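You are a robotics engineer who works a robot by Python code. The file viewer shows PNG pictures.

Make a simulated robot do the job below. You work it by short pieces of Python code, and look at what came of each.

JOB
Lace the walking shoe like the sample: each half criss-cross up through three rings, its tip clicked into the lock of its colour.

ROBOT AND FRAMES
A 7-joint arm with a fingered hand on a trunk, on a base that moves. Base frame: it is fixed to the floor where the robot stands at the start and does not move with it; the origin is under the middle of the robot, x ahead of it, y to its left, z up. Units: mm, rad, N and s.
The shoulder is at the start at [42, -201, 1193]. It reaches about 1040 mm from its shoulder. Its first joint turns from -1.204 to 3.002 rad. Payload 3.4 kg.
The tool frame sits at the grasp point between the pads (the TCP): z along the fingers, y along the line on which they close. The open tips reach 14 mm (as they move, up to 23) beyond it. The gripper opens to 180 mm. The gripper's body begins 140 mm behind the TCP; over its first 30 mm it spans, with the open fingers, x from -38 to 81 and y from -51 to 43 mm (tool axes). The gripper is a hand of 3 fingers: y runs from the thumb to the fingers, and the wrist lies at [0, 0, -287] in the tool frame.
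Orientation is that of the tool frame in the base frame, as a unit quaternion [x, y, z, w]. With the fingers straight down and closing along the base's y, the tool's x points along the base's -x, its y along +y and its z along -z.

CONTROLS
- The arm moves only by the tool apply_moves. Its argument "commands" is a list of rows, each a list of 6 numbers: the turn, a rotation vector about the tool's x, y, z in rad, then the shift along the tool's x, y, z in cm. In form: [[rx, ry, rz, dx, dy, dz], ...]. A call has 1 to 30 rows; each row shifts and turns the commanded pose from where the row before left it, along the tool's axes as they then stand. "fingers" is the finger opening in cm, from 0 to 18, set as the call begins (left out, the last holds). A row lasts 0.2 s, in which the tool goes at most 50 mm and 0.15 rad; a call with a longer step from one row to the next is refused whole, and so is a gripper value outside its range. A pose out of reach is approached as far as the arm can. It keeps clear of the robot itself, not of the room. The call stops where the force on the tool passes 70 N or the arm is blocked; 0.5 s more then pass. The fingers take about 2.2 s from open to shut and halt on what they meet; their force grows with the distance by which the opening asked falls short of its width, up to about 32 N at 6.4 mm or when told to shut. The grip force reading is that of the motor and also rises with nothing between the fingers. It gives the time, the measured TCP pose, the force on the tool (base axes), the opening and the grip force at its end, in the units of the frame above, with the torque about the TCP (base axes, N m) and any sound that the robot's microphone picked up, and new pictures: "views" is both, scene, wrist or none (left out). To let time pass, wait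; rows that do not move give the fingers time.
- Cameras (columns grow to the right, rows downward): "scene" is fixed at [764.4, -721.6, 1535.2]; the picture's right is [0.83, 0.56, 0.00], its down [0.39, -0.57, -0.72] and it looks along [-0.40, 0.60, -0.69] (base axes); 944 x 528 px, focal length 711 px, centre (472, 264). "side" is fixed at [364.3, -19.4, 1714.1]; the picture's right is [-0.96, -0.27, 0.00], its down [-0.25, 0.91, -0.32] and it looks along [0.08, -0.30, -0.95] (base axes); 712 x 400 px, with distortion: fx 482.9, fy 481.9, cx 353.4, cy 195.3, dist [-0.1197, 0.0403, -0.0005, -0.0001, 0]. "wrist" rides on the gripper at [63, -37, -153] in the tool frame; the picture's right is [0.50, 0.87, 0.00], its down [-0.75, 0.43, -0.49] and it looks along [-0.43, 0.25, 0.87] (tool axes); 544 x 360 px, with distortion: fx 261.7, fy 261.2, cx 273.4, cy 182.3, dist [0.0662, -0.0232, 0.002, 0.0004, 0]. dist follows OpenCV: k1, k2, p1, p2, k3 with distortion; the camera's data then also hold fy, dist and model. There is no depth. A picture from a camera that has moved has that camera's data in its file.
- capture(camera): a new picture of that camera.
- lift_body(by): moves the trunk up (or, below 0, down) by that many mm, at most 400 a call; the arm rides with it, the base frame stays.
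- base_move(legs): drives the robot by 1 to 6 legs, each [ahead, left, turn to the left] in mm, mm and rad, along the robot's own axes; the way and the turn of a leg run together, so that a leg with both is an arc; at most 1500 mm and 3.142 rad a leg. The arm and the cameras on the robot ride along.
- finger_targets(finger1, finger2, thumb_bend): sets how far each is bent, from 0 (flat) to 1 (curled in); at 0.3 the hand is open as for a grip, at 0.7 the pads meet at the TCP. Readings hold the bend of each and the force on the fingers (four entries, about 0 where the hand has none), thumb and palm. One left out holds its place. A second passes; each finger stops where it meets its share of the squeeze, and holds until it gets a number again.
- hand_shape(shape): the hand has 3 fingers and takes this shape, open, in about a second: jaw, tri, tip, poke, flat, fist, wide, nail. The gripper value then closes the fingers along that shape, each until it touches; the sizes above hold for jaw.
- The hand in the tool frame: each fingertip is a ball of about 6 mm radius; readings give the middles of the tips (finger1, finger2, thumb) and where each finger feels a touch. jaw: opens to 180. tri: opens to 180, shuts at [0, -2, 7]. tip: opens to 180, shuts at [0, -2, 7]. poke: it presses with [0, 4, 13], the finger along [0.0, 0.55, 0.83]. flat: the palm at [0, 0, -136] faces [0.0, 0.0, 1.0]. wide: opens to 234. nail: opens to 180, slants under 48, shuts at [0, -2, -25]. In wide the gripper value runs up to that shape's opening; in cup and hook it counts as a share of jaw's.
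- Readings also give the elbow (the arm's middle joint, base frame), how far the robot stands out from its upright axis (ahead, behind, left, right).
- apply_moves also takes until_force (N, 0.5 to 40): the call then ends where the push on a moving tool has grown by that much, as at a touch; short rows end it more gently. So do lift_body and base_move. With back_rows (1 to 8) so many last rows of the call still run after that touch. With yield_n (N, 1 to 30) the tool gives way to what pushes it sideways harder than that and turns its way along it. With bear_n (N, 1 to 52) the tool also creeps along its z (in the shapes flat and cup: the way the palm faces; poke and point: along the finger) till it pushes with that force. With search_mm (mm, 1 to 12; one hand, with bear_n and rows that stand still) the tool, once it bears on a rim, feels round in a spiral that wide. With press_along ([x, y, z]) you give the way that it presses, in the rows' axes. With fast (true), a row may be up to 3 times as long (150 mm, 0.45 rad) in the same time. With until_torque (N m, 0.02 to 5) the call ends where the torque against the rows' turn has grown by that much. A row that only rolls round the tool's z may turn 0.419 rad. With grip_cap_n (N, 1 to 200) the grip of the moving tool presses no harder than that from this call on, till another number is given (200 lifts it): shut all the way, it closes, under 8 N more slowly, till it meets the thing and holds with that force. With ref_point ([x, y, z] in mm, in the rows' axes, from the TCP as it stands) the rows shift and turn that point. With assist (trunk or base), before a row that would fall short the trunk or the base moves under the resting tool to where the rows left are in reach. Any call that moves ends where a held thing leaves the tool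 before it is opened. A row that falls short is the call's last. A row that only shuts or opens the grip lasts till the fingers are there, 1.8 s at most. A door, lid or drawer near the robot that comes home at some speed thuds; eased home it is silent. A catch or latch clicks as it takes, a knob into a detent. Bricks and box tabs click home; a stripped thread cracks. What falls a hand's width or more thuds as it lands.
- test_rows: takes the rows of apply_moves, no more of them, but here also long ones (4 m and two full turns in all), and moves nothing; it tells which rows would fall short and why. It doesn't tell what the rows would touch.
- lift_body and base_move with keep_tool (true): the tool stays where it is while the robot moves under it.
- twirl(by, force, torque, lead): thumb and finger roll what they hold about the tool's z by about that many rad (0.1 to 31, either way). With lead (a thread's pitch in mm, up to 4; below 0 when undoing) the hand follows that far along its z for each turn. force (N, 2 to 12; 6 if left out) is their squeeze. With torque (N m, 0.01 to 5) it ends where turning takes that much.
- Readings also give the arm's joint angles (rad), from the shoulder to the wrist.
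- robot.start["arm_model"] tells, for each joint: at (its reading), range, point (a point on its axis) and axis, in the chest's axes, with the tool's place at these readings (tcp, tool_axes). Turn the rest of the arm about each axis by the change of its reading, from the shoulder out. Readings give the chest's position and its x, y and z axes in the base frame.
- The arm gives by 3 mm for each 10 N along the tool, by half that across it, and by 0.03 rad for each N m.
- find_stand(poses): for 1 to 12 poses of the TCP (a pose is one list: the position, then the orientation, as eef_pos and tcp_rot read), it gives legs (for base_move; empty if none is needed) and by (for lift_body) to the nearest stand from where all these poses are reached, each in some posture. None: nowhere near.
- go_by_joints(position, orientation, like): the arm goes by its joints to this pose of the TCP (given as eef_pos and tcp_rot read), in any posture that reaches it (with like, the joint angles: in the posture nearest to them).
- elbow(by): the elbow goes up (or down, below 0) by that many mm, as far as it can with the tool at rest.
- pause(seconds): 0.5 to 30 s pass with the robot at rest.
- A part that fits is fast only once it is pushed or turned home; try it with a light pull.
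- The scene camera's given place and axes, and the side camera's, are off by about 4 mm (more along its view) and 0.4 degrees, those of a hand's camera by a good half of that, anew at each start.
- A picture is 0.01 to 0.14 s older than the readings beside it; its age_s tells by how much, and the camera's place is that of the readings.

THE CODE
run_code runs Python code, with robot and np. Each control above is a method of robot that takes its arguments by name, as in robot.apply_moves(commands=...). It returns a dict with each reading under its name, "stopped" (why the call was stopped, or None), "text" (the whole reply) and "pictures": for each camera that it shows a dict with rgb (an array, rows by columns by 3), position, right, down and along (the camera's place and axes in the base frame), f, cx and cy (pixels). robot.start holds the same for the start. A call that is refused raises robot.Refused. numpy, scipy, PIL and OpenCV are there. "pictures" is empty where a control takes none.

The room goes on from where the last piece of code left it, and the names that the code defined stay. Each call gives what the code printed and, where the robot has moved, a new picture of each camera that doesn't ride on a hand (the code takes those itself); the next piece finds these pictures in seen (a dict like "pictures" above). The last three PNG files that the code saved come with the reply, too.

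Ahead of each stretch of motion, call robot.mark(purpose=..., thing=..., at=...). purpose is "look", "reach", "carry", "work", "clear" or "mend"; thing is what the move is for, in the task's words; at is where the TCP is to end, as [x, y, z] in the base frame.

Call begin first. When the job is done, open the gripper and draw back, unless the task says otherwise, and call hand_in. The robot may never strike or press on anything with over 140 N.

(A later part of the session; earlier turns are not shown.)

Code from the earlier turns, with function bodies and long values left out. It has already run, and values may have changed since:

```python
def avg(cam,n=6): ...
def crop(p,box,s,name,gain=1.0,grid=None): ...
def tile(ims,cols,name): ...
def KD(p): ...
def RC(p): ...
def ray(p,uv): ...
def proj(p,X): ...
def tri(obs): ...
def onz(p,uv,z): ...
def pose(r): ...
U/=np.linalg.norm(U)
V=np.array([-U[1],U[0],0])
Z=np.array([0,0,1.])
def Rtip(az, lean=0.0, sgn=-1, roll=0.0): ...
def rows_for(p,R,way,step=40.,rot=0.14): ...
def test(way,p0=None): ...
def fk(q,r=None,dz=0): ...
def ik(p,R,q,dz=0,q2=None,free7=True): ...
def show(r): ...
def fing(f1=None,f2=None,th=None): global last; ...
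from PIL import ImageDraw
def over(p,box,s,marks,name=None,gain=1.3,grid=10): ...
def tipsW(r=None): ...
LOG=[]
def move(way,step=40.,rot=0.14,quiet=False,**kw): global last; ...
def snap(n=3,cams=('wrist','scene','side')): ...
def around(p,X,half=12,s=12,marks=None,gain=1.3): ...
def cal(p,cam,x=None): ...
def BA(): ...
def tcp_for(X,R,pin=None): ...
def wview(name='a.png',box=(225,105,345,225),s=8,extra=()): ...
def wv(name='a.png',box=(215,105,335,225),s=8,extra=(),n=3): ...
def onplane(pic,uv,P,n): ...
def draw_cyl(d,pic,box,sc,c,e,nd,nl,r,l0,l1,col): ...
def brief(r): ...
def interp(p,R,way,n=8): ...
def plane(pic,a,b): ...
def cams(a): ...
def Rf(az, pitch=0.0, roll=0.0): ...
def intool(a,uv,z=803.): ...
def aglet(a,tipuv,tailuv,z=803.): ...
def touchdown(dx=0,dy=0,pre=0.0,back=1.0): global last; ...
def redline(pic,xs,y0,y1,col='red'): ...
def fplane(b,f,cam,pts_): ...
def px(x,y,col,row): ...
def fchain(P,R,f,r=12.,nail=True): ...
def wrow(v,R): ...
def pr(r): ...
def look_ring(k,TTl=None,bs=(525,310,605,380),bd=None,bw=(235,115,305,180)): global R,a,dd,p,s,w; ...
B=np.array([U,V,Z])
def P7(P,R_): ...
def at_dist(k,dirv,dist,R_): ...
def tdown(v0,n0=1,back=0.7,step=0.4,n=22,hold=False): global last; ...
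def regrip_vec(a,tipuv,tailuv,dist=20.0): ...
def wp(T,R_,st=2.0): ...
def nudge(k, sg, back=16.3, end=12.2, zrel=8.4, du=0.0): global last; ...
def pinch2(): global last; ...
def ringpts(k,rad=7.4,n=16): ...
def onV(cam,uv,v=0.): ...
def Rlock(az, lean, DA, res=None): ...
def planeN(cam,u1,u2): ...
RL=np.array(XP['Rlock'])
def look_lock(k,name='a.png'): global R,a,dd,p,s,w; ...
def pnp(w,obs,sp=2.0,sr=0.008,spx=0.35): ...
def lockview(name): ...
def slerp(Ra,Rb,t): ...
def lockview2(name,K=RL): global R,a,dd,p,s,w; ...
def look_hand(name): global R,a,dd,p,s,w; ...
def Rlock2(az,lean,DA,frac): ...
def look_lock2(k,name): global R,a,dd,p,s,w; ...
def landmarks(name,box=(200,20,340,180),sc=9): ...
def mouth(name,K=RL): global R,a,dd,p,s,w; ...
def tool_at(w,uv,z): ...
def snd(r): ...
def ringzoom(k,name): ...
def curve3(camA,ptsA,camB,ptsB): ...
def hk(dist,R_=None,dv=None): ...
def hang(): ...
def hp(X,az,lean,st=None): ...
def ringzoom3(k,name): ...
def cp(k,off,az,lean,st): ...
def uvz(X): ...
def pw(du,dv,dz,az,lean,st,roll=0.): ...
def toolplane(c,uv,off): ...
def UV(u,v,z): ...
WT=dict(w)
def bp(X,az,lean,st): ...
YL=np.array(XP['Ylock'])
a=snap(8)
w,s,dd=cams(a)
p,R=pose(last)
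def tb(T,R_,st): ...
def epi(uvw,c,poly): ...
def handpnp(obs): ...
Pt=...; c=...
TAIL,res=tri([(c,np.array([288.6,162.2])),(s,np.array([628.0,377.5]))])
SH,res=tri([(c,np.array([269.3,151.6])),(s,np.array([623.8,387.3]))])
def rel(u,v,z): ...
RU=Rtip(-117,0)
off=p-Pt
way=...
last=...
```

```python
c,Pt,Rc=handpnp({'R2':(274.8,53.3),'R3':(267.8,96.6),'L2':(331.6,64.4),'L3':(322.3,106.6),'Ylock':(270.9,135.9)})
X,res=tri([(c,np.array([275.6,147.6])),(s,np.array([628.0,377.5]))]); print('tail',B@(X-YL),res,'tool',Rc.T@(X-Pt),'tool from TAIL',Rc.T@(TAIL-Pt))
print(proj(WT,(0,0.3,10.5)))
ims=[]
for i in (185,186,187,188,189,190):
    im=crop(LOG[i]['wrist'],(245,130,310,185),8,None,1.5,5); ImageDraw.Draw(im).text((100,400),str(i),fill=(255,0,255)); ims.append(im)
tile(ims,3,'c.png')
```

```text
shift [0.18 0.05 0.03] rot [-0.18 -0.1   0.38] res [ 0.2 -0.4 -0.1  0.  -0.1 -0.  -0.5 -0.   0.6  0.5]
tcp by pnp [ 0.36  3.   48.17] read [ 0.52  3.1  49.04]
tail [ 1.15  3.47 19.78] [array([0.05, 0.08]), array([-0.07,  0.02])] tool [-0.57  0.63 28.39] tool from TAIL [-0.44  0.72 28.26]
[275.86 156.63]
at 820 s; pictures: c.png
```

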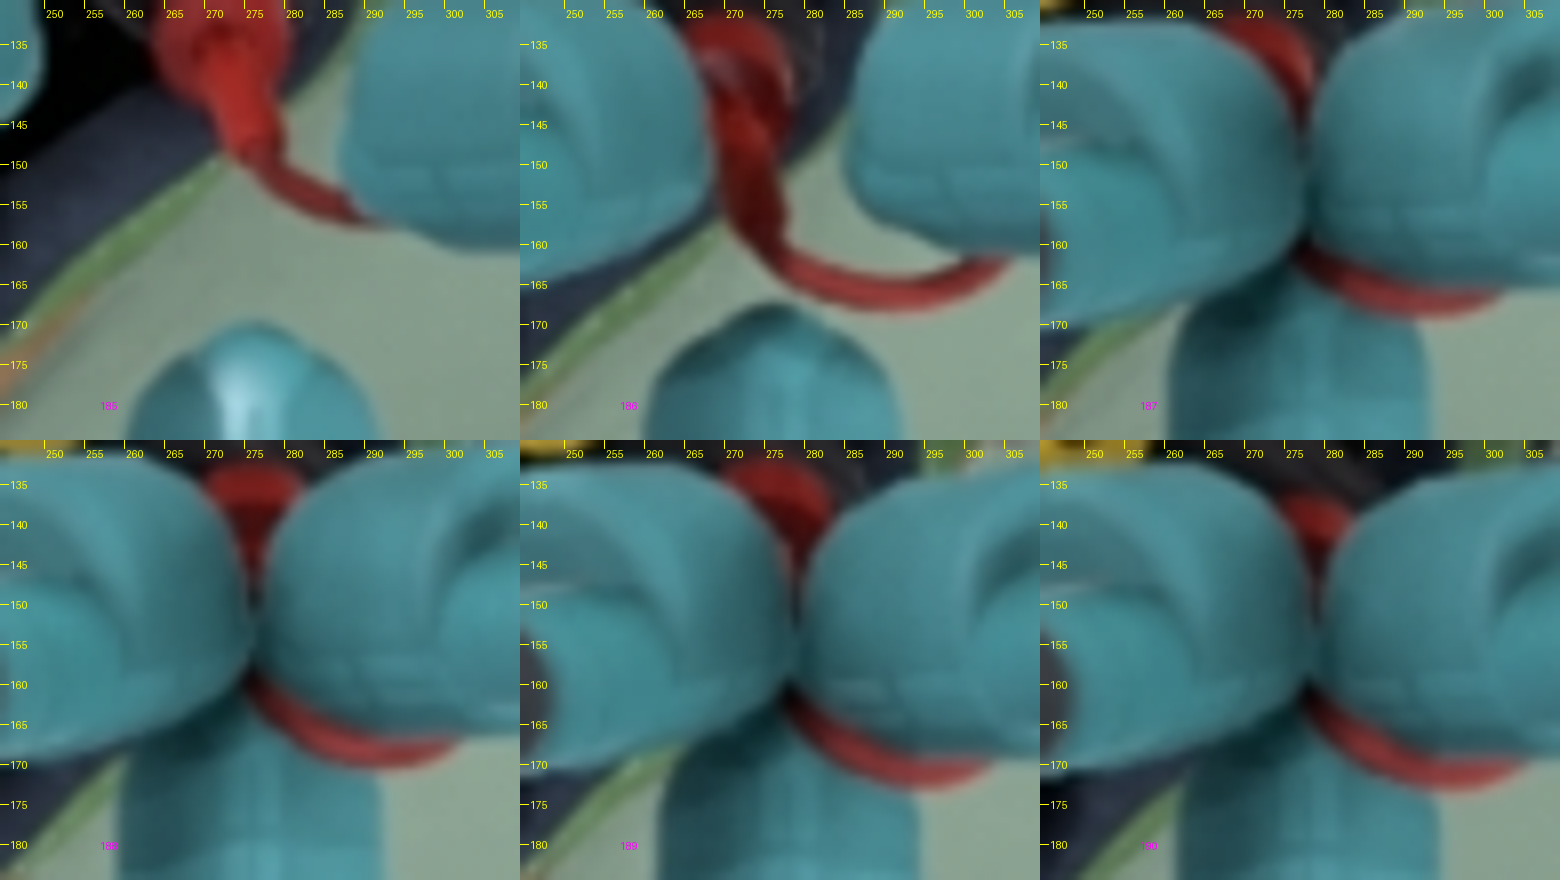

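```python
robot.mark(purpose='reach',thing='tail of the yellow lace tip, to click it home',at=[float(x) for x in p-Z*17.8])
last=robot.apply_moves(commands=[[0,0,0,-0.05,0.04,0.5],[0,0,0,0,0,0.5],[0,0,0,0,0,0.4],[0,0,0,0,0,0.25],[0,0,0,0,0,0.13]],grip_cap_n=11); pr(last); print(last['force'])
last=robot.finger_targets(finger1=0.678,finger2=0.678,thumb_bend=0.678); pr(last)
lockview2('a.png',YL); landmarks('b.png',(210,40,370,220),7)
```

```text
t 821.5 None fingers pos [646.2, -262.2, 955.0] ff [0.0, 0.0, 0.0] gf 0.0 tips [[12.9, 8.2, 7.3], [-12.7, 6.9, 6.9], [1.2, -15.8, 8.2]] touch None
[-0.2, -0.5, -0.6]
t 822.4 None fingers pos [646.1, -262.0, 955.2] ff [0.0, 0.0, 0.0] gf 0.1 tips [[10.8, 7.6, 7.1], [-11.4, 6.6, 6.7], [0.2, -13.1, 7.0]] touch None
tcp-lock [ 2.25  1.3  31.84]
R1 [283.97  -0.66]
R2 [275.95  52.04]
R3 [268.33  99.28]
L1 [347.48  12.67]
L2 [337.06  63.96]
L3 [326.62 109.51]
Rlock [305.94 147.27]
Ylock [272.55 141.66]
at 822 s; pictures: scene, side, a.png, b.png
```

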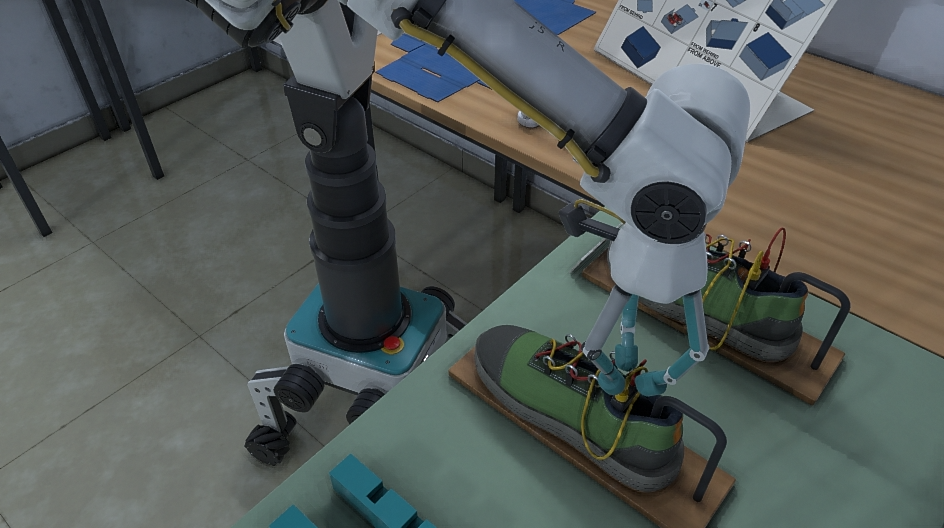

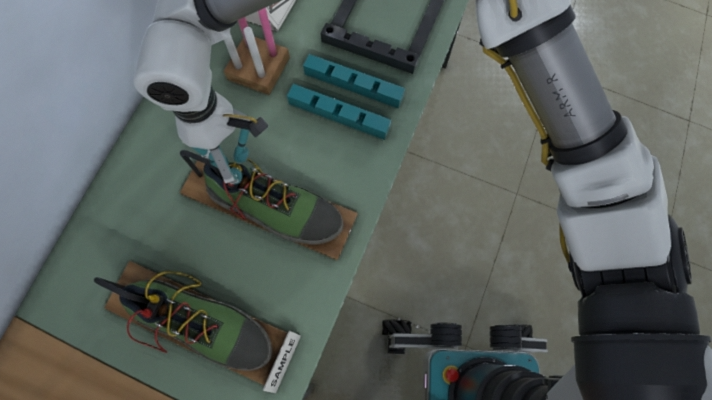

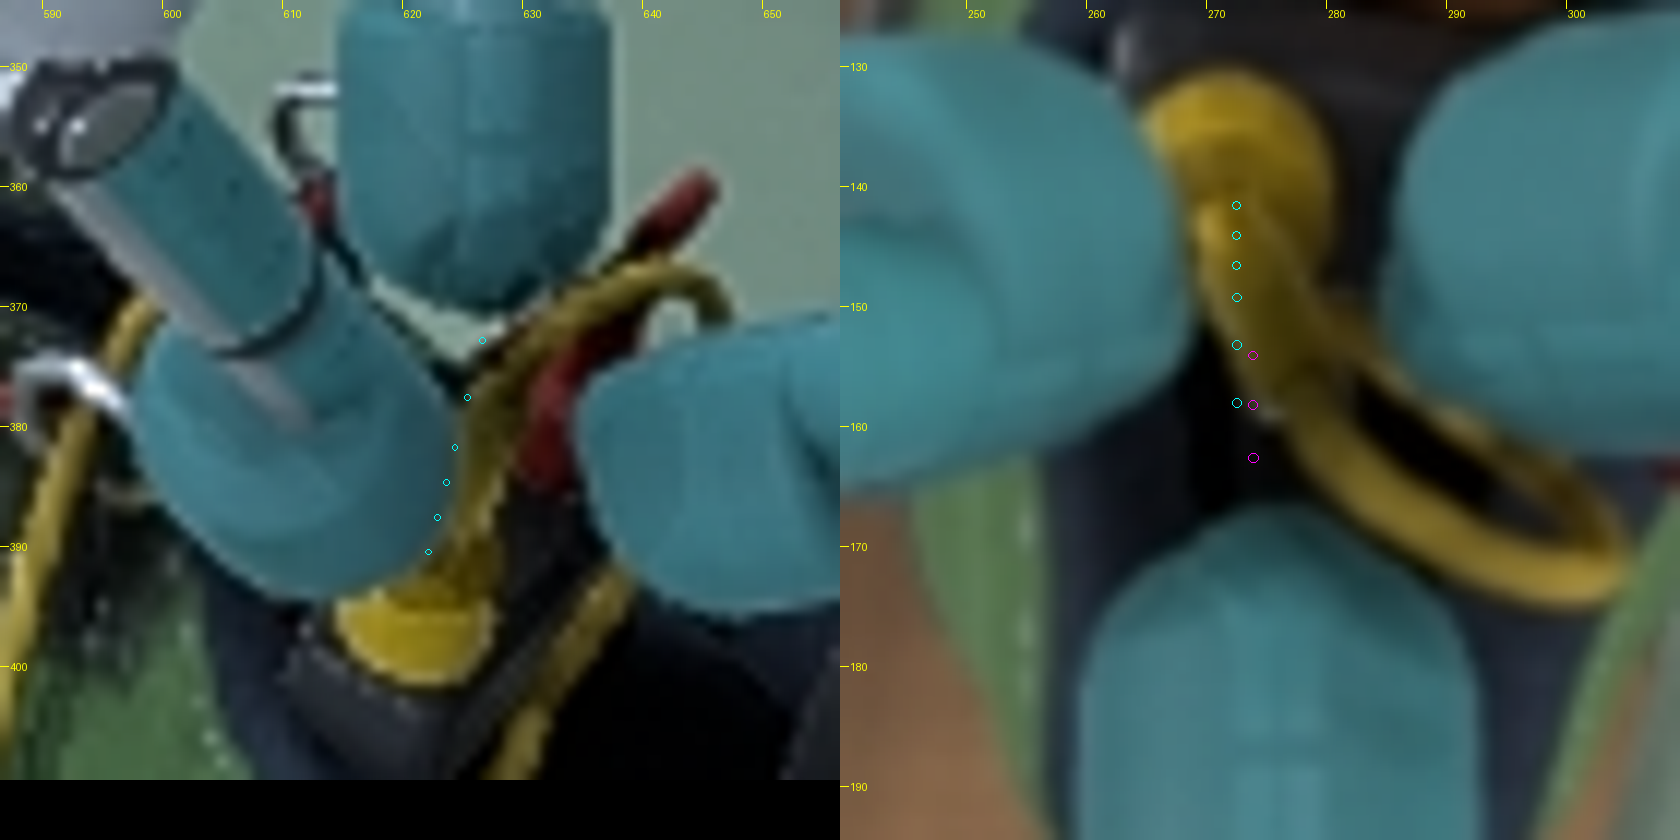

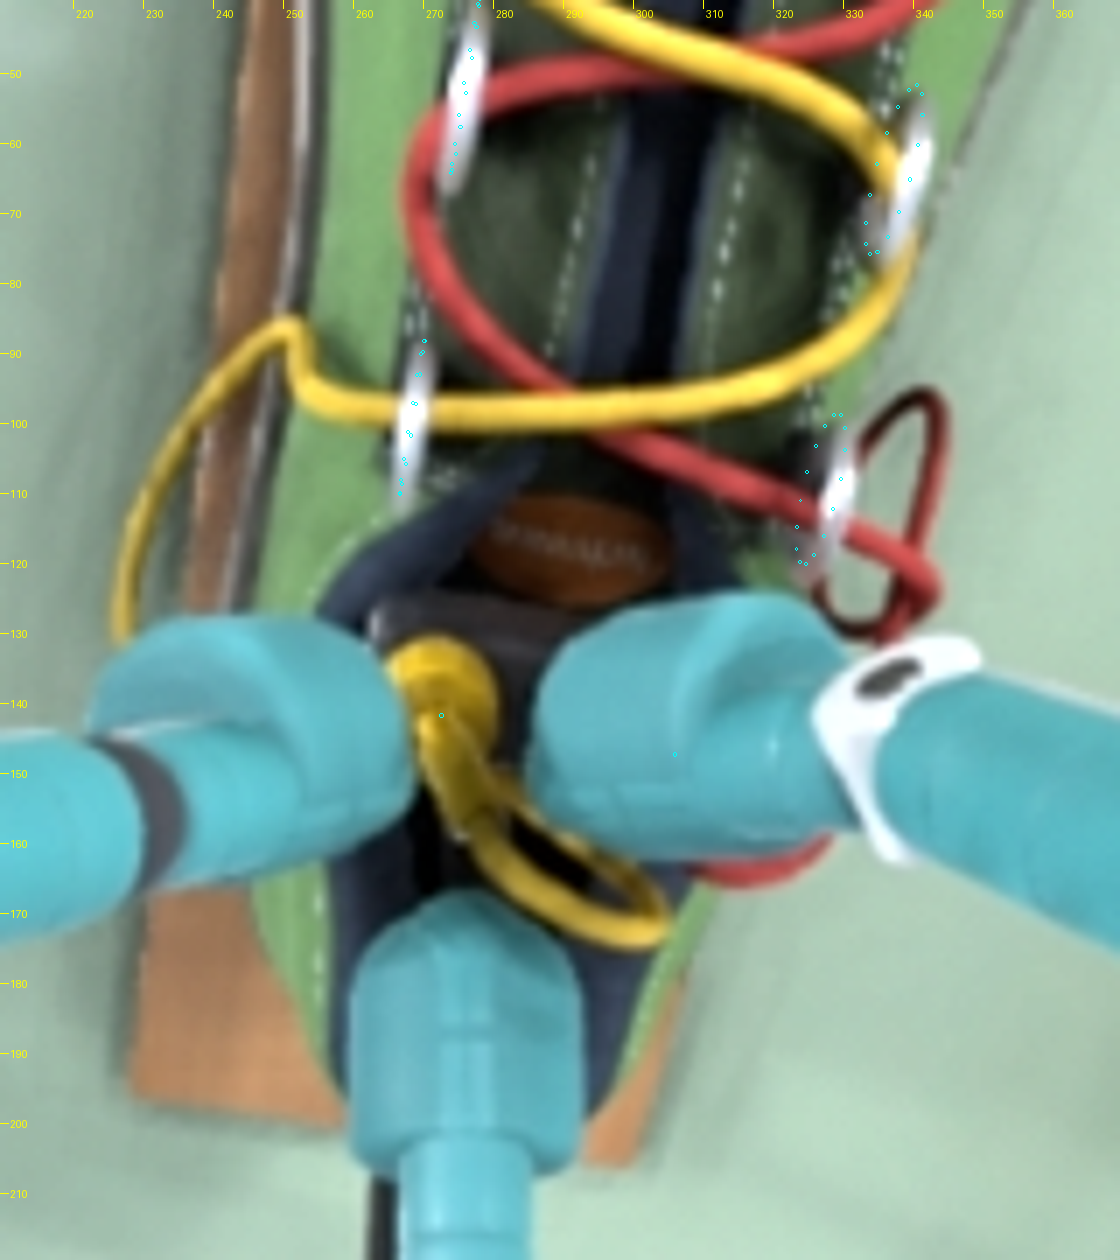

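```python
c,Pt,Rc=handpnp({'R2':(276.0,53),'R3':(268.5,99.8),'L2':(337.8,65),'L3':(327.3,110.6),'Ylock':(272.0,141.6)})
print('tail in tool',Rc.T@(TAIL-Pt))
last=robot.finger_targets(finger1=0.70,finger2=0.70,thumb_bend=0.70); pr(last); print(last['force'])
lockview2('a.png',YL)
```

```text
shift [-0.52  0.3  -0.43] rot [-0.22 -0.06  0.34] res [ 0.4 -0.4 -0.   0.  -0.3 -0.  -0.5 -0.1  0.4  0.6]
tcp by pnp [ 1.66  2.49 31.99] read [ 2.25  1.3  31.84]
tail in tool [ 0.96  0.83 12.08]
t 824.1 None fingers pos [646.2, -262.1, 954.7] ff [0.4, 0.1, 0.0] gf 0.1 tips [[7.3, 4.3, 7.0], [-8.1, 3.9, 7.1], [0.1, -7.8, 6.3]] touch [[1.9, 1.9, 10.1], None, [0.2, -1.8, 8.3]]
[-1.0, 0.7, 1.3]
tcp-lock [ 2.37  1.21 31.34]
at 824 s; pictures: scene, side, a.png
```

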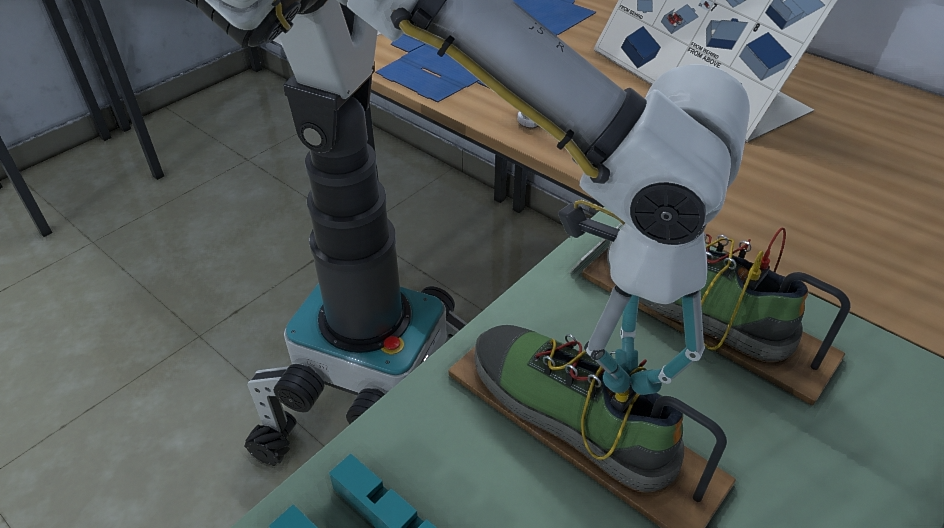

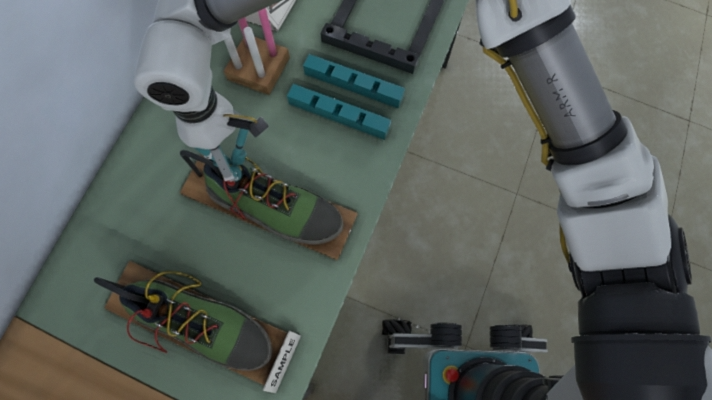

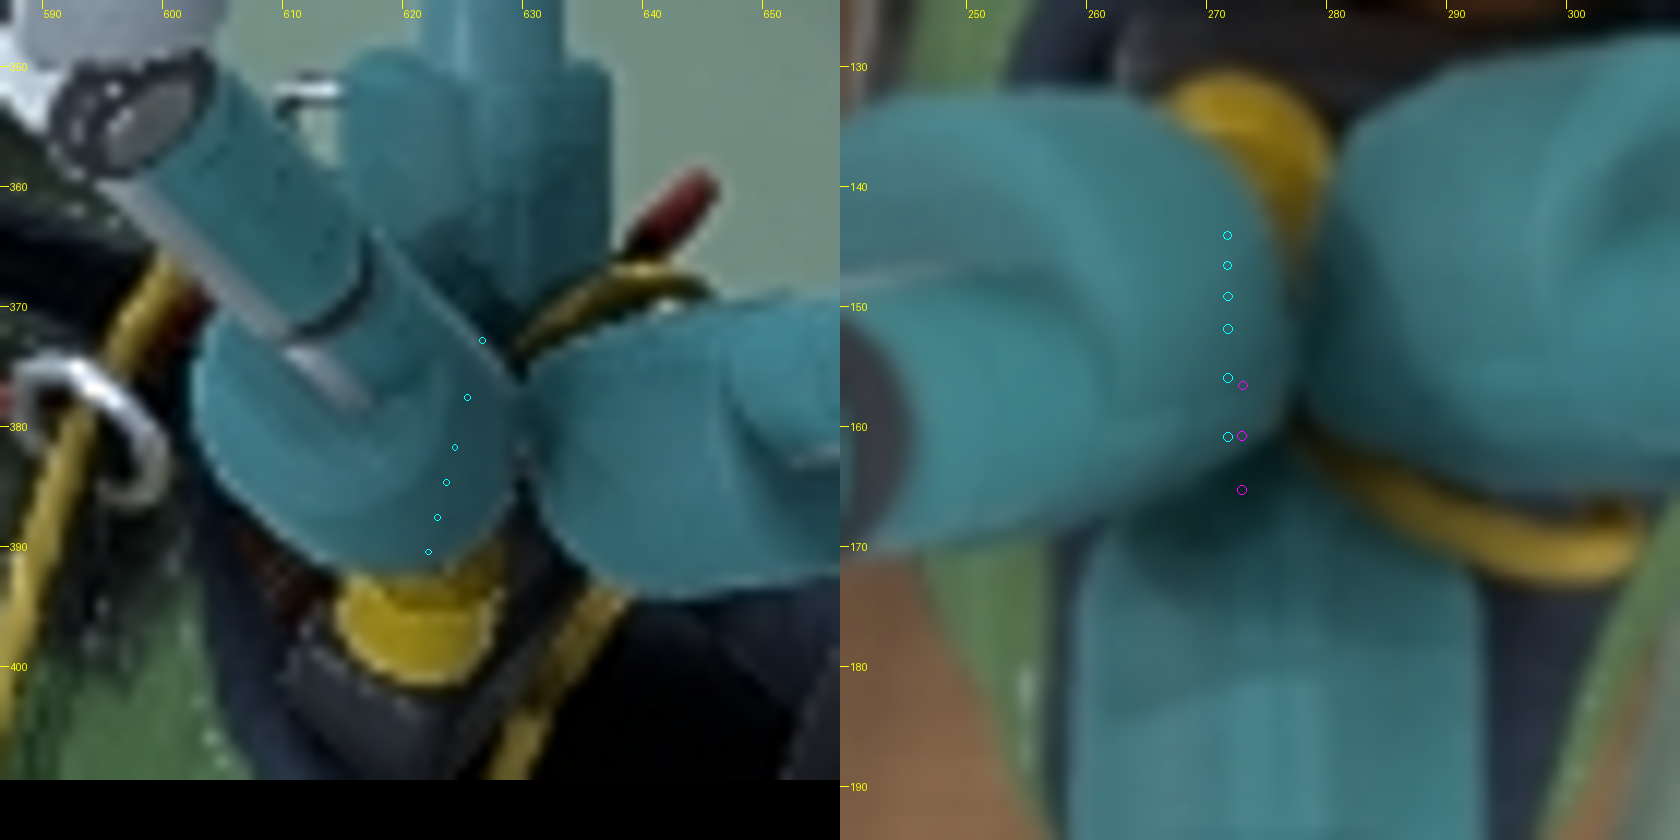

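```python
p,R=pose(last)
robot.mark(purpose='work',thing='click the yellow lace tip into its lock',at=[float(x) for x in YL+Z*24.5])
last=robot.apply_moves(commands=[wrow((-U*1.3-V*3.2-Z*1.3)/4,R)]*4,until_force=4.0); pr(last); print(last['force'],snd(last))
lockview2('a.png',YL); landmarks('b.png',(210,40,370,220),7)
```

```text
t 825.6 None fingers pos [644.5, -263.1, 953.1] ff [2.0, 1.3, 0.1] gf 2.9 tips [[6.6, 3.7, 7.1], [-5.1, 3.7, 7.5], [0.0, -7.4, 8.5]] touch [[3.1, 0.5, 9.4], [-1.3, 0.8, 10.2], [1.3, -2.3, 10.7]]
[-0.2, 1.0, 2.6] []
tcp-lock [ 0.8   0.01 29.74]
R1 [288.38   6.01]
R2 [280.17  58.37]
R3 [272.37 105.28]
L1 [351.83  19.1 ]
L2 [341.26  70.1 ]
L3 [330.65 115.36]
Rlock [309.7  152.75]
Ylock [276.29 147.21]
at 826 s; pictures: scene, side, a.png, b.png
```

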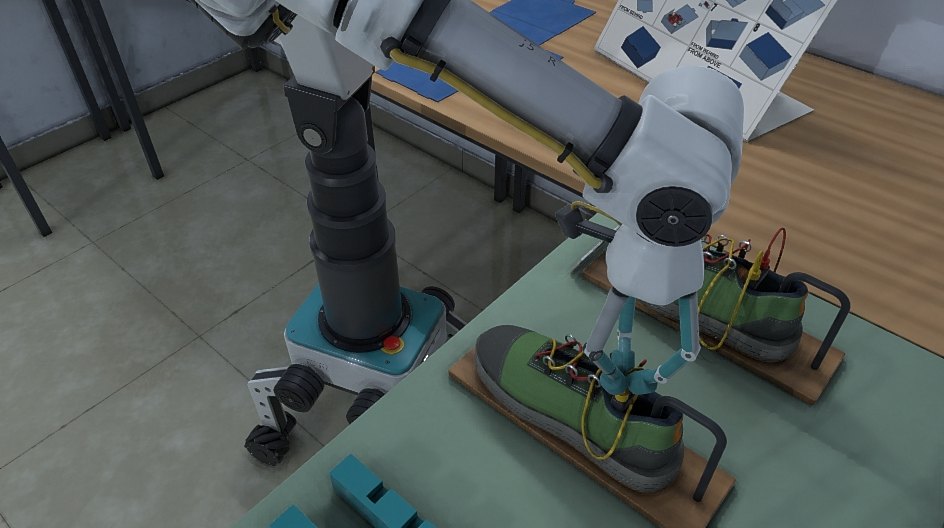

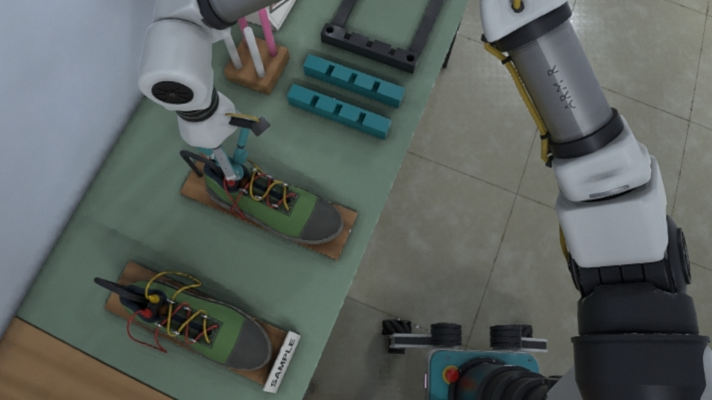

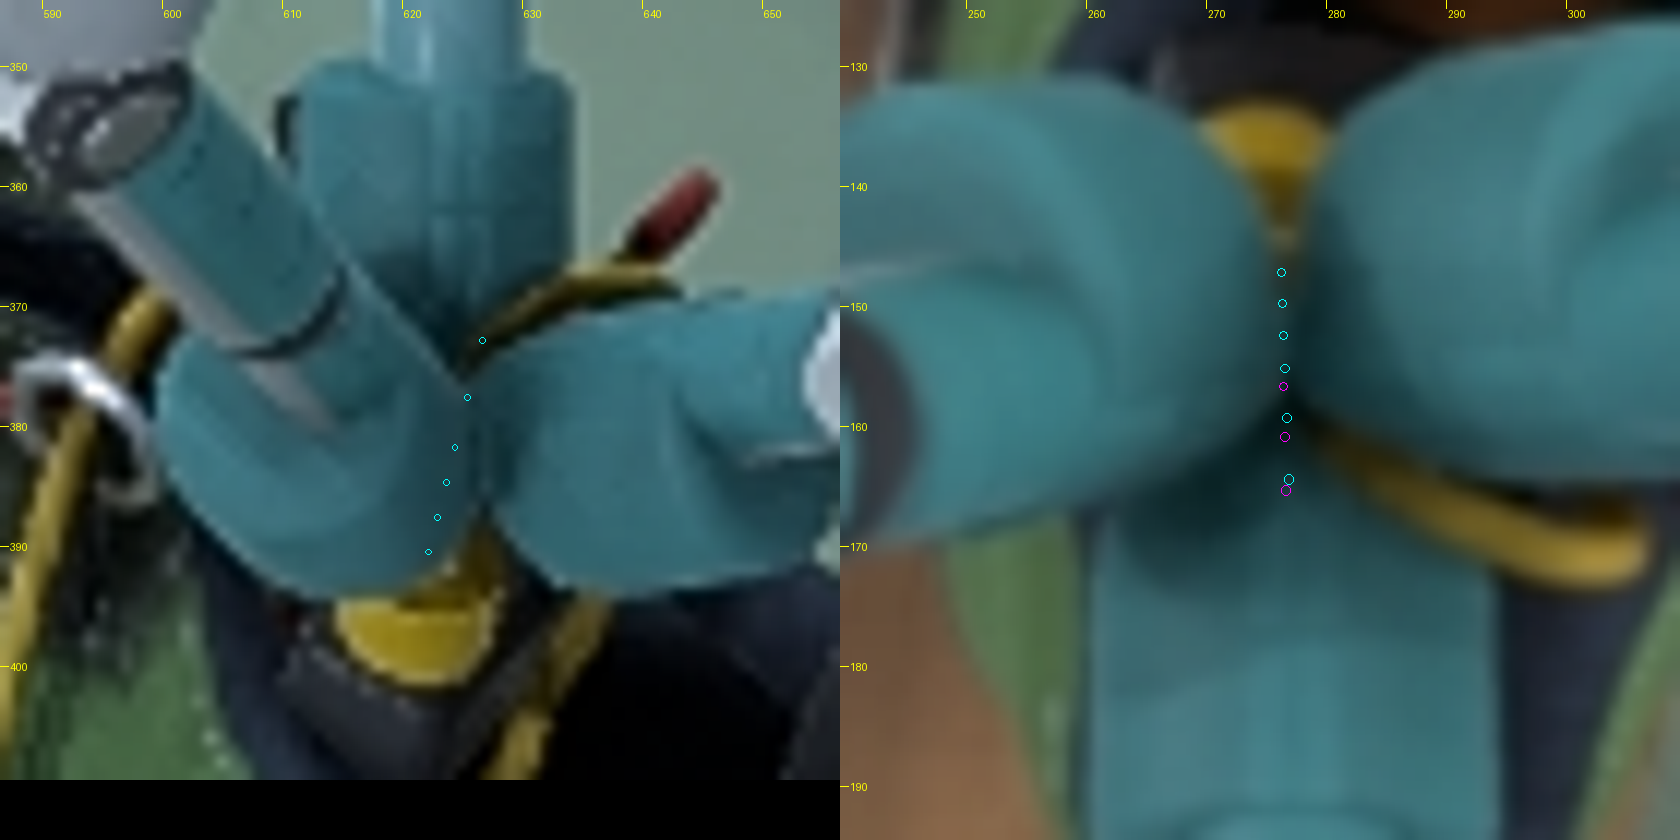

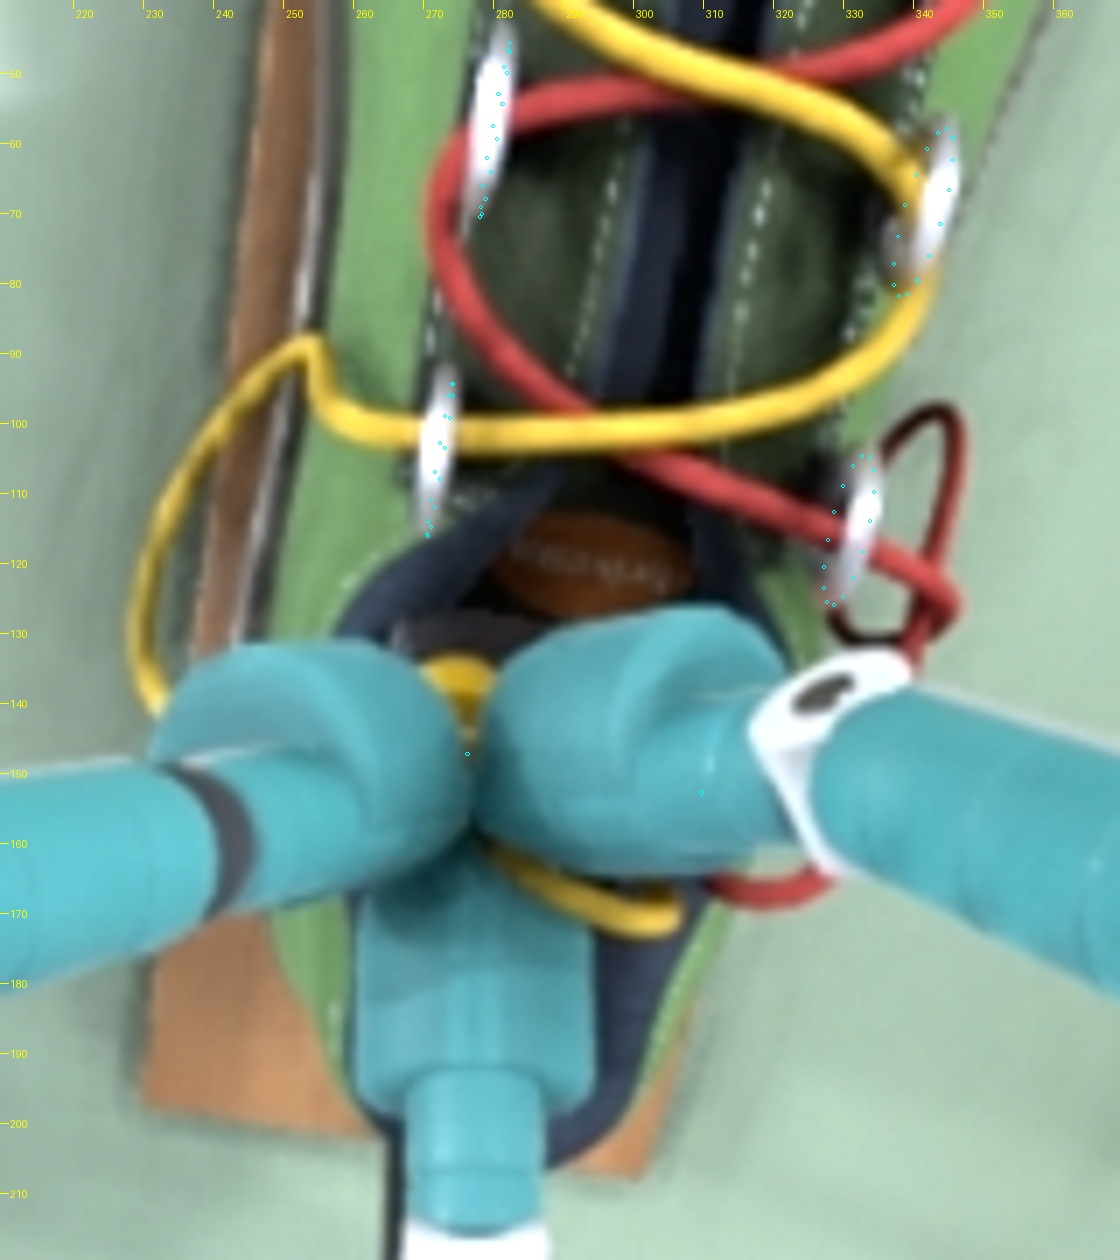

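```python
last=robot.apply_moves(commands=[[0,0,0,0.004,-0.02,0.05]]*8,until_force=8.0); pr(last); print(last['force'],snd(last))
lockview2('a.png',YL)
```

```text
t 827.4 None fingers pos [642.9, -265.2, 950.6] ff [2.5, 3.1, 0.1] gf 3.0 tips [[4.5, 3.0, 7.1], [-6.6, 3.2, 7.8], [0.7, -7.8, 6.9]] touch [[0.6, 2.4, 8.7], [-3.2, 1.8, 9.0], [-0.7, -3.4, 8.9]]
[0.4, 0.2, 5.3] []
tcp-lock [-0.53 -2.27 27.24]
at 827 s; pictures: scene, side, a.png
```

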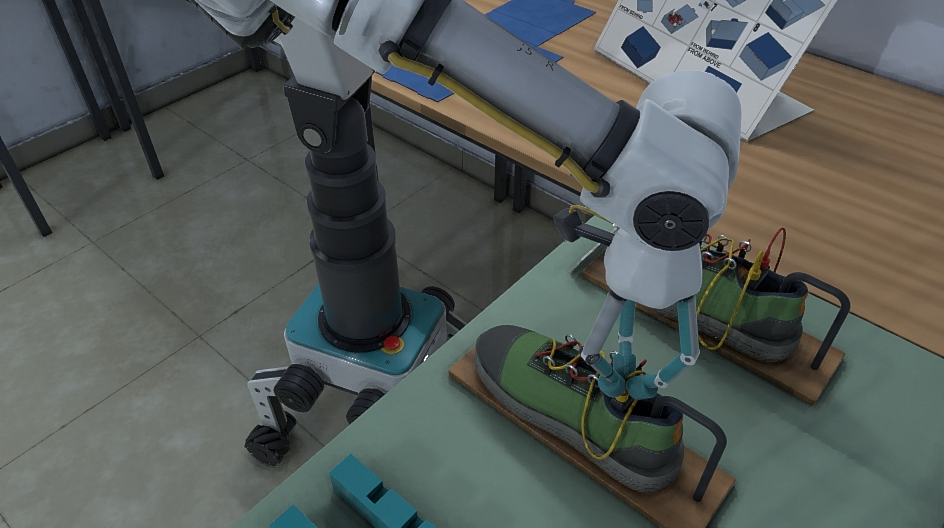

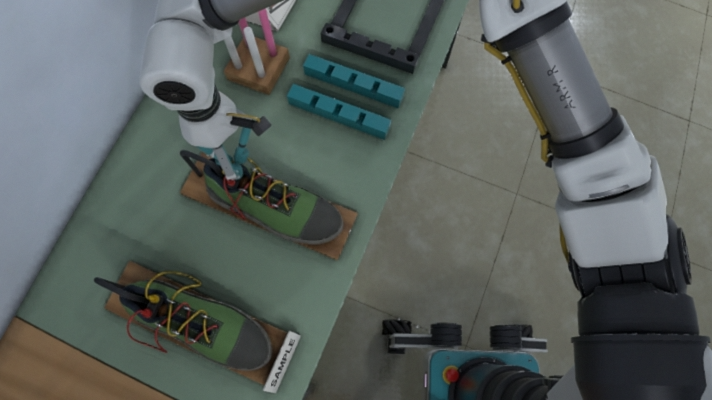

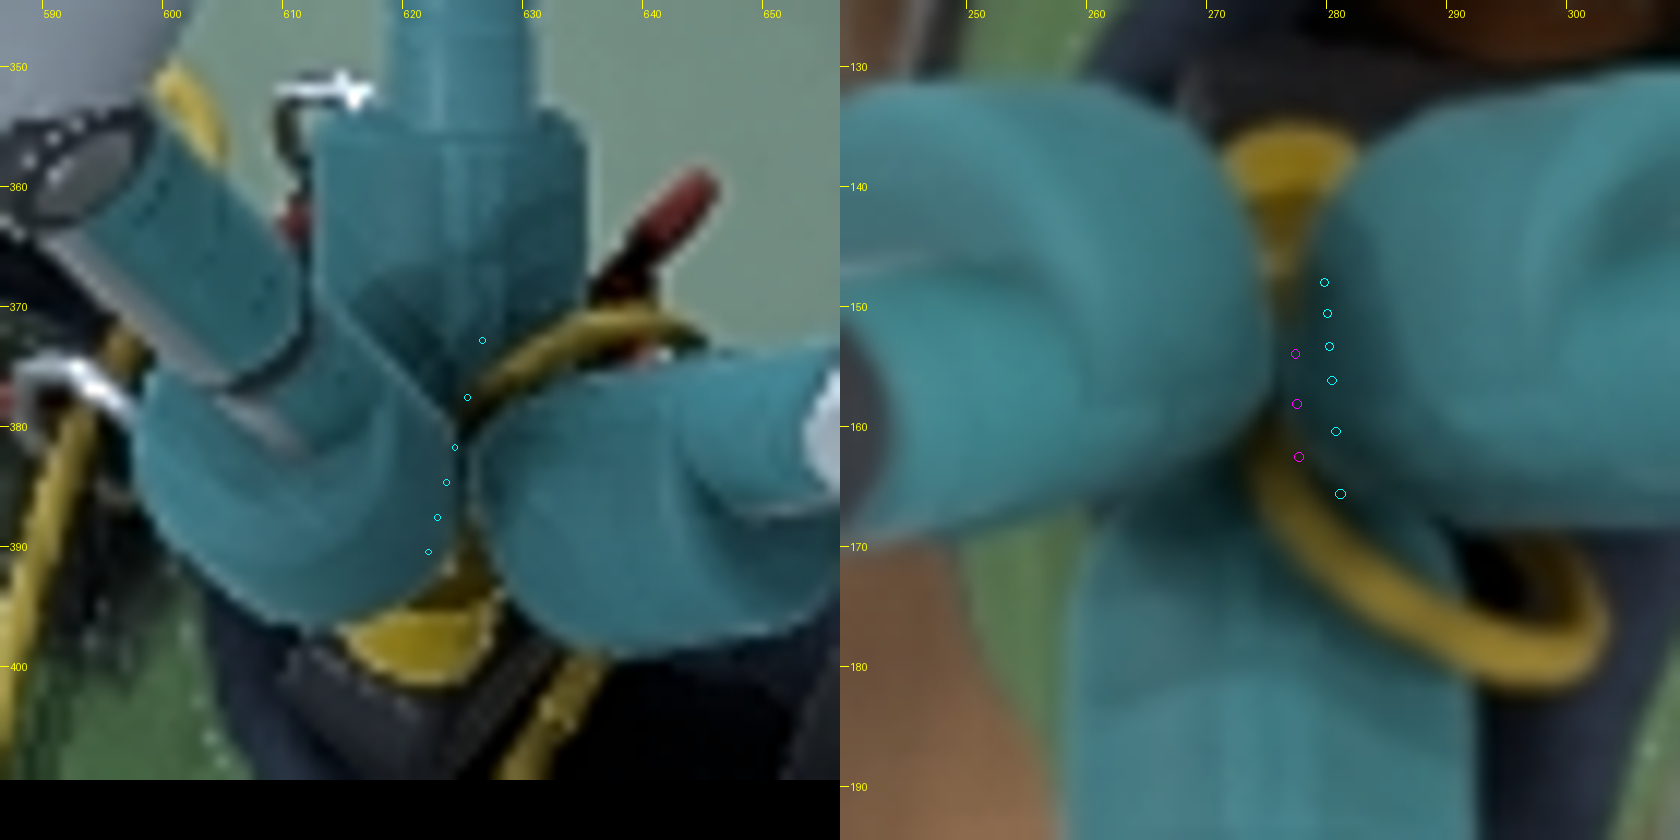

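```python
last=robot.apply_moves(commands=[[0,0,0,0,0,0.04]]*7,until_force=8.0); pr(last); print(last['force'],snd(last))
lockview2('a.png',YL)
```

```text
t 829.5 None fingers pos [644.2, -265.7, 946.8] ff [1.5, 1.5, 0.0] gf 1.8 tips [[6.1, 6.1, 7.5], [-9.0, 4.0, 8.9], [0.5, -6.3, 7.2]] touch [[1.1, 2.9, 7.6], [-3.9, 1.5, 7.9], [-0.8, -1.1, 6.9]]
[-0.1, 0.8, 0.4] []
tcp-lock [ 0.82 -2.61 23.44]
at 830 s; pictures: scene, side, a.png
```

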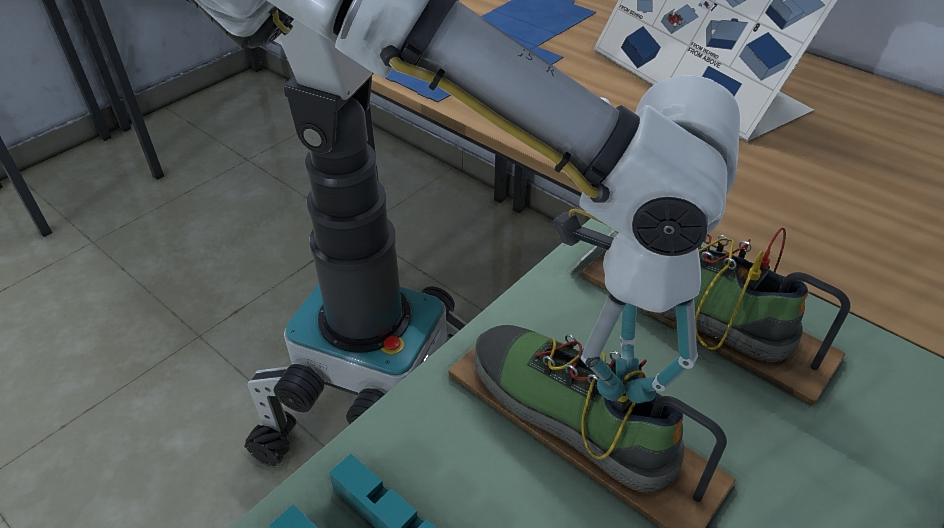

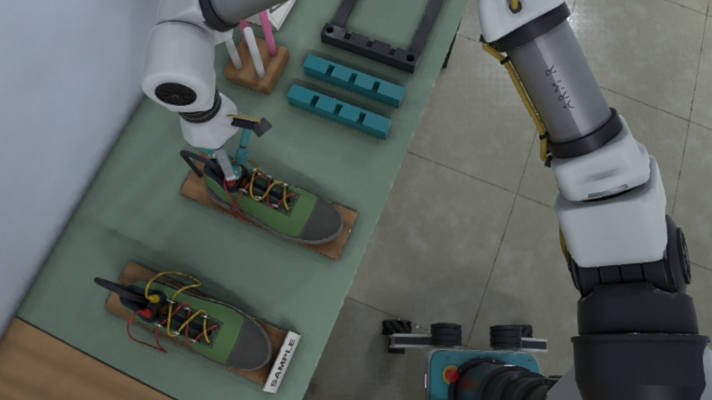

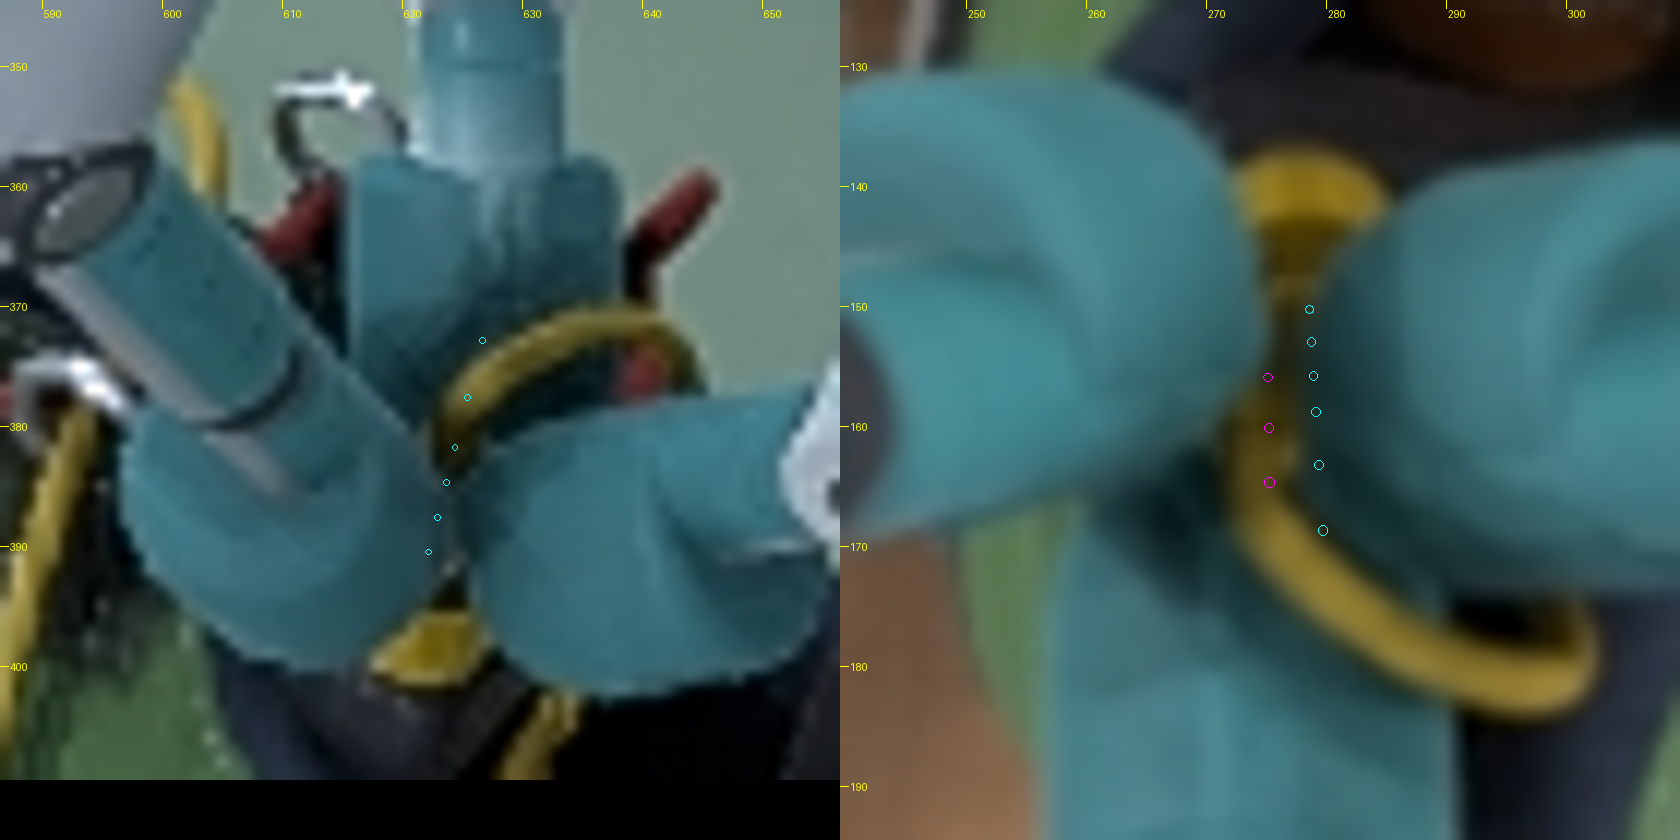

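```python
print(last['text'])
last=robot.finger_targets(finger1=0.668,finger2=0.668,thumb_bend=0.668); pr(last); print(last['force'],snd(last))
lockview2('a.png',YL); landmarks('b.png',(210,40,370,220),7)
```

```text
clock: 829.5
eef_pos: [644.2, -265.7, 946.8]
tcp_rot: [0.231, 0.973, 0.003, -0.001]
force: [-0.1, 0.8, 0.4]
ft_torque: [-0.03, 0.0, -0.01]
grip_width: 0.3
gripper_force: 1.8
shape: fingers
bend: [0.69, 0.68, 0.69]
finger forces: [1.5, 1.5, 0.0, 0.0, 0.6, 0.0]
fingertips: [[6.1, 6.1, 7.5], [-9.0, 4.0, 8.9], [0.5, -6.3, 7.2]]
touch: [[1.1, 2.9, 7.6], [-3.9, 1.5, 7.9], [-0.8, -1.1, 6.9]]
joint angles: [-0.637, 2.375, 0.195, 1.47, -0.822, 1.07, 2.339]
elbow: [345.7, -397.0, 1390.0]
joints allow a turn about the tool's z of: [0.873, -5.411]
trunk travel left (down, up): [-303.0, 239.0]
robot x, y, heading: [-1.7, 2.5, 0.218]
stands out: [632.0, 290.0, 270.0, 550.0]
chest position: [24.8, -1.0, 1194.9]
chest axes: [[0.9731, 0.2186, -0.0731], [-0.2189, 0.9757, 0.0051], [0.0724, 0.011, 0.9973]]
t 830.8 None fingers pos [642.2, -266.5, 946.3] ff [0.0, 0.0, 0.0] gf 0.0 tips [[13.1, 9.4, 6.4], [-14.4, 6.8, 6.8], [-0.3, -16.2, 6.5]] touch None
[-0.5, -0.7, 0.2] []
tcp-lock [-1.06 -3.65 22.94]
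R1 [291.76   4.32]
R2 [283.11  58.82]
R3 [274.92 107.46]
L1 [357.69  17.91]
L2 [346.48  70.93]
L3 [335.24 117.78]
Rlock [313.27 156.24]
Ylock [278.78 150.6 ]
at 831 s; pictures: scene, side, a.png, b.png
```

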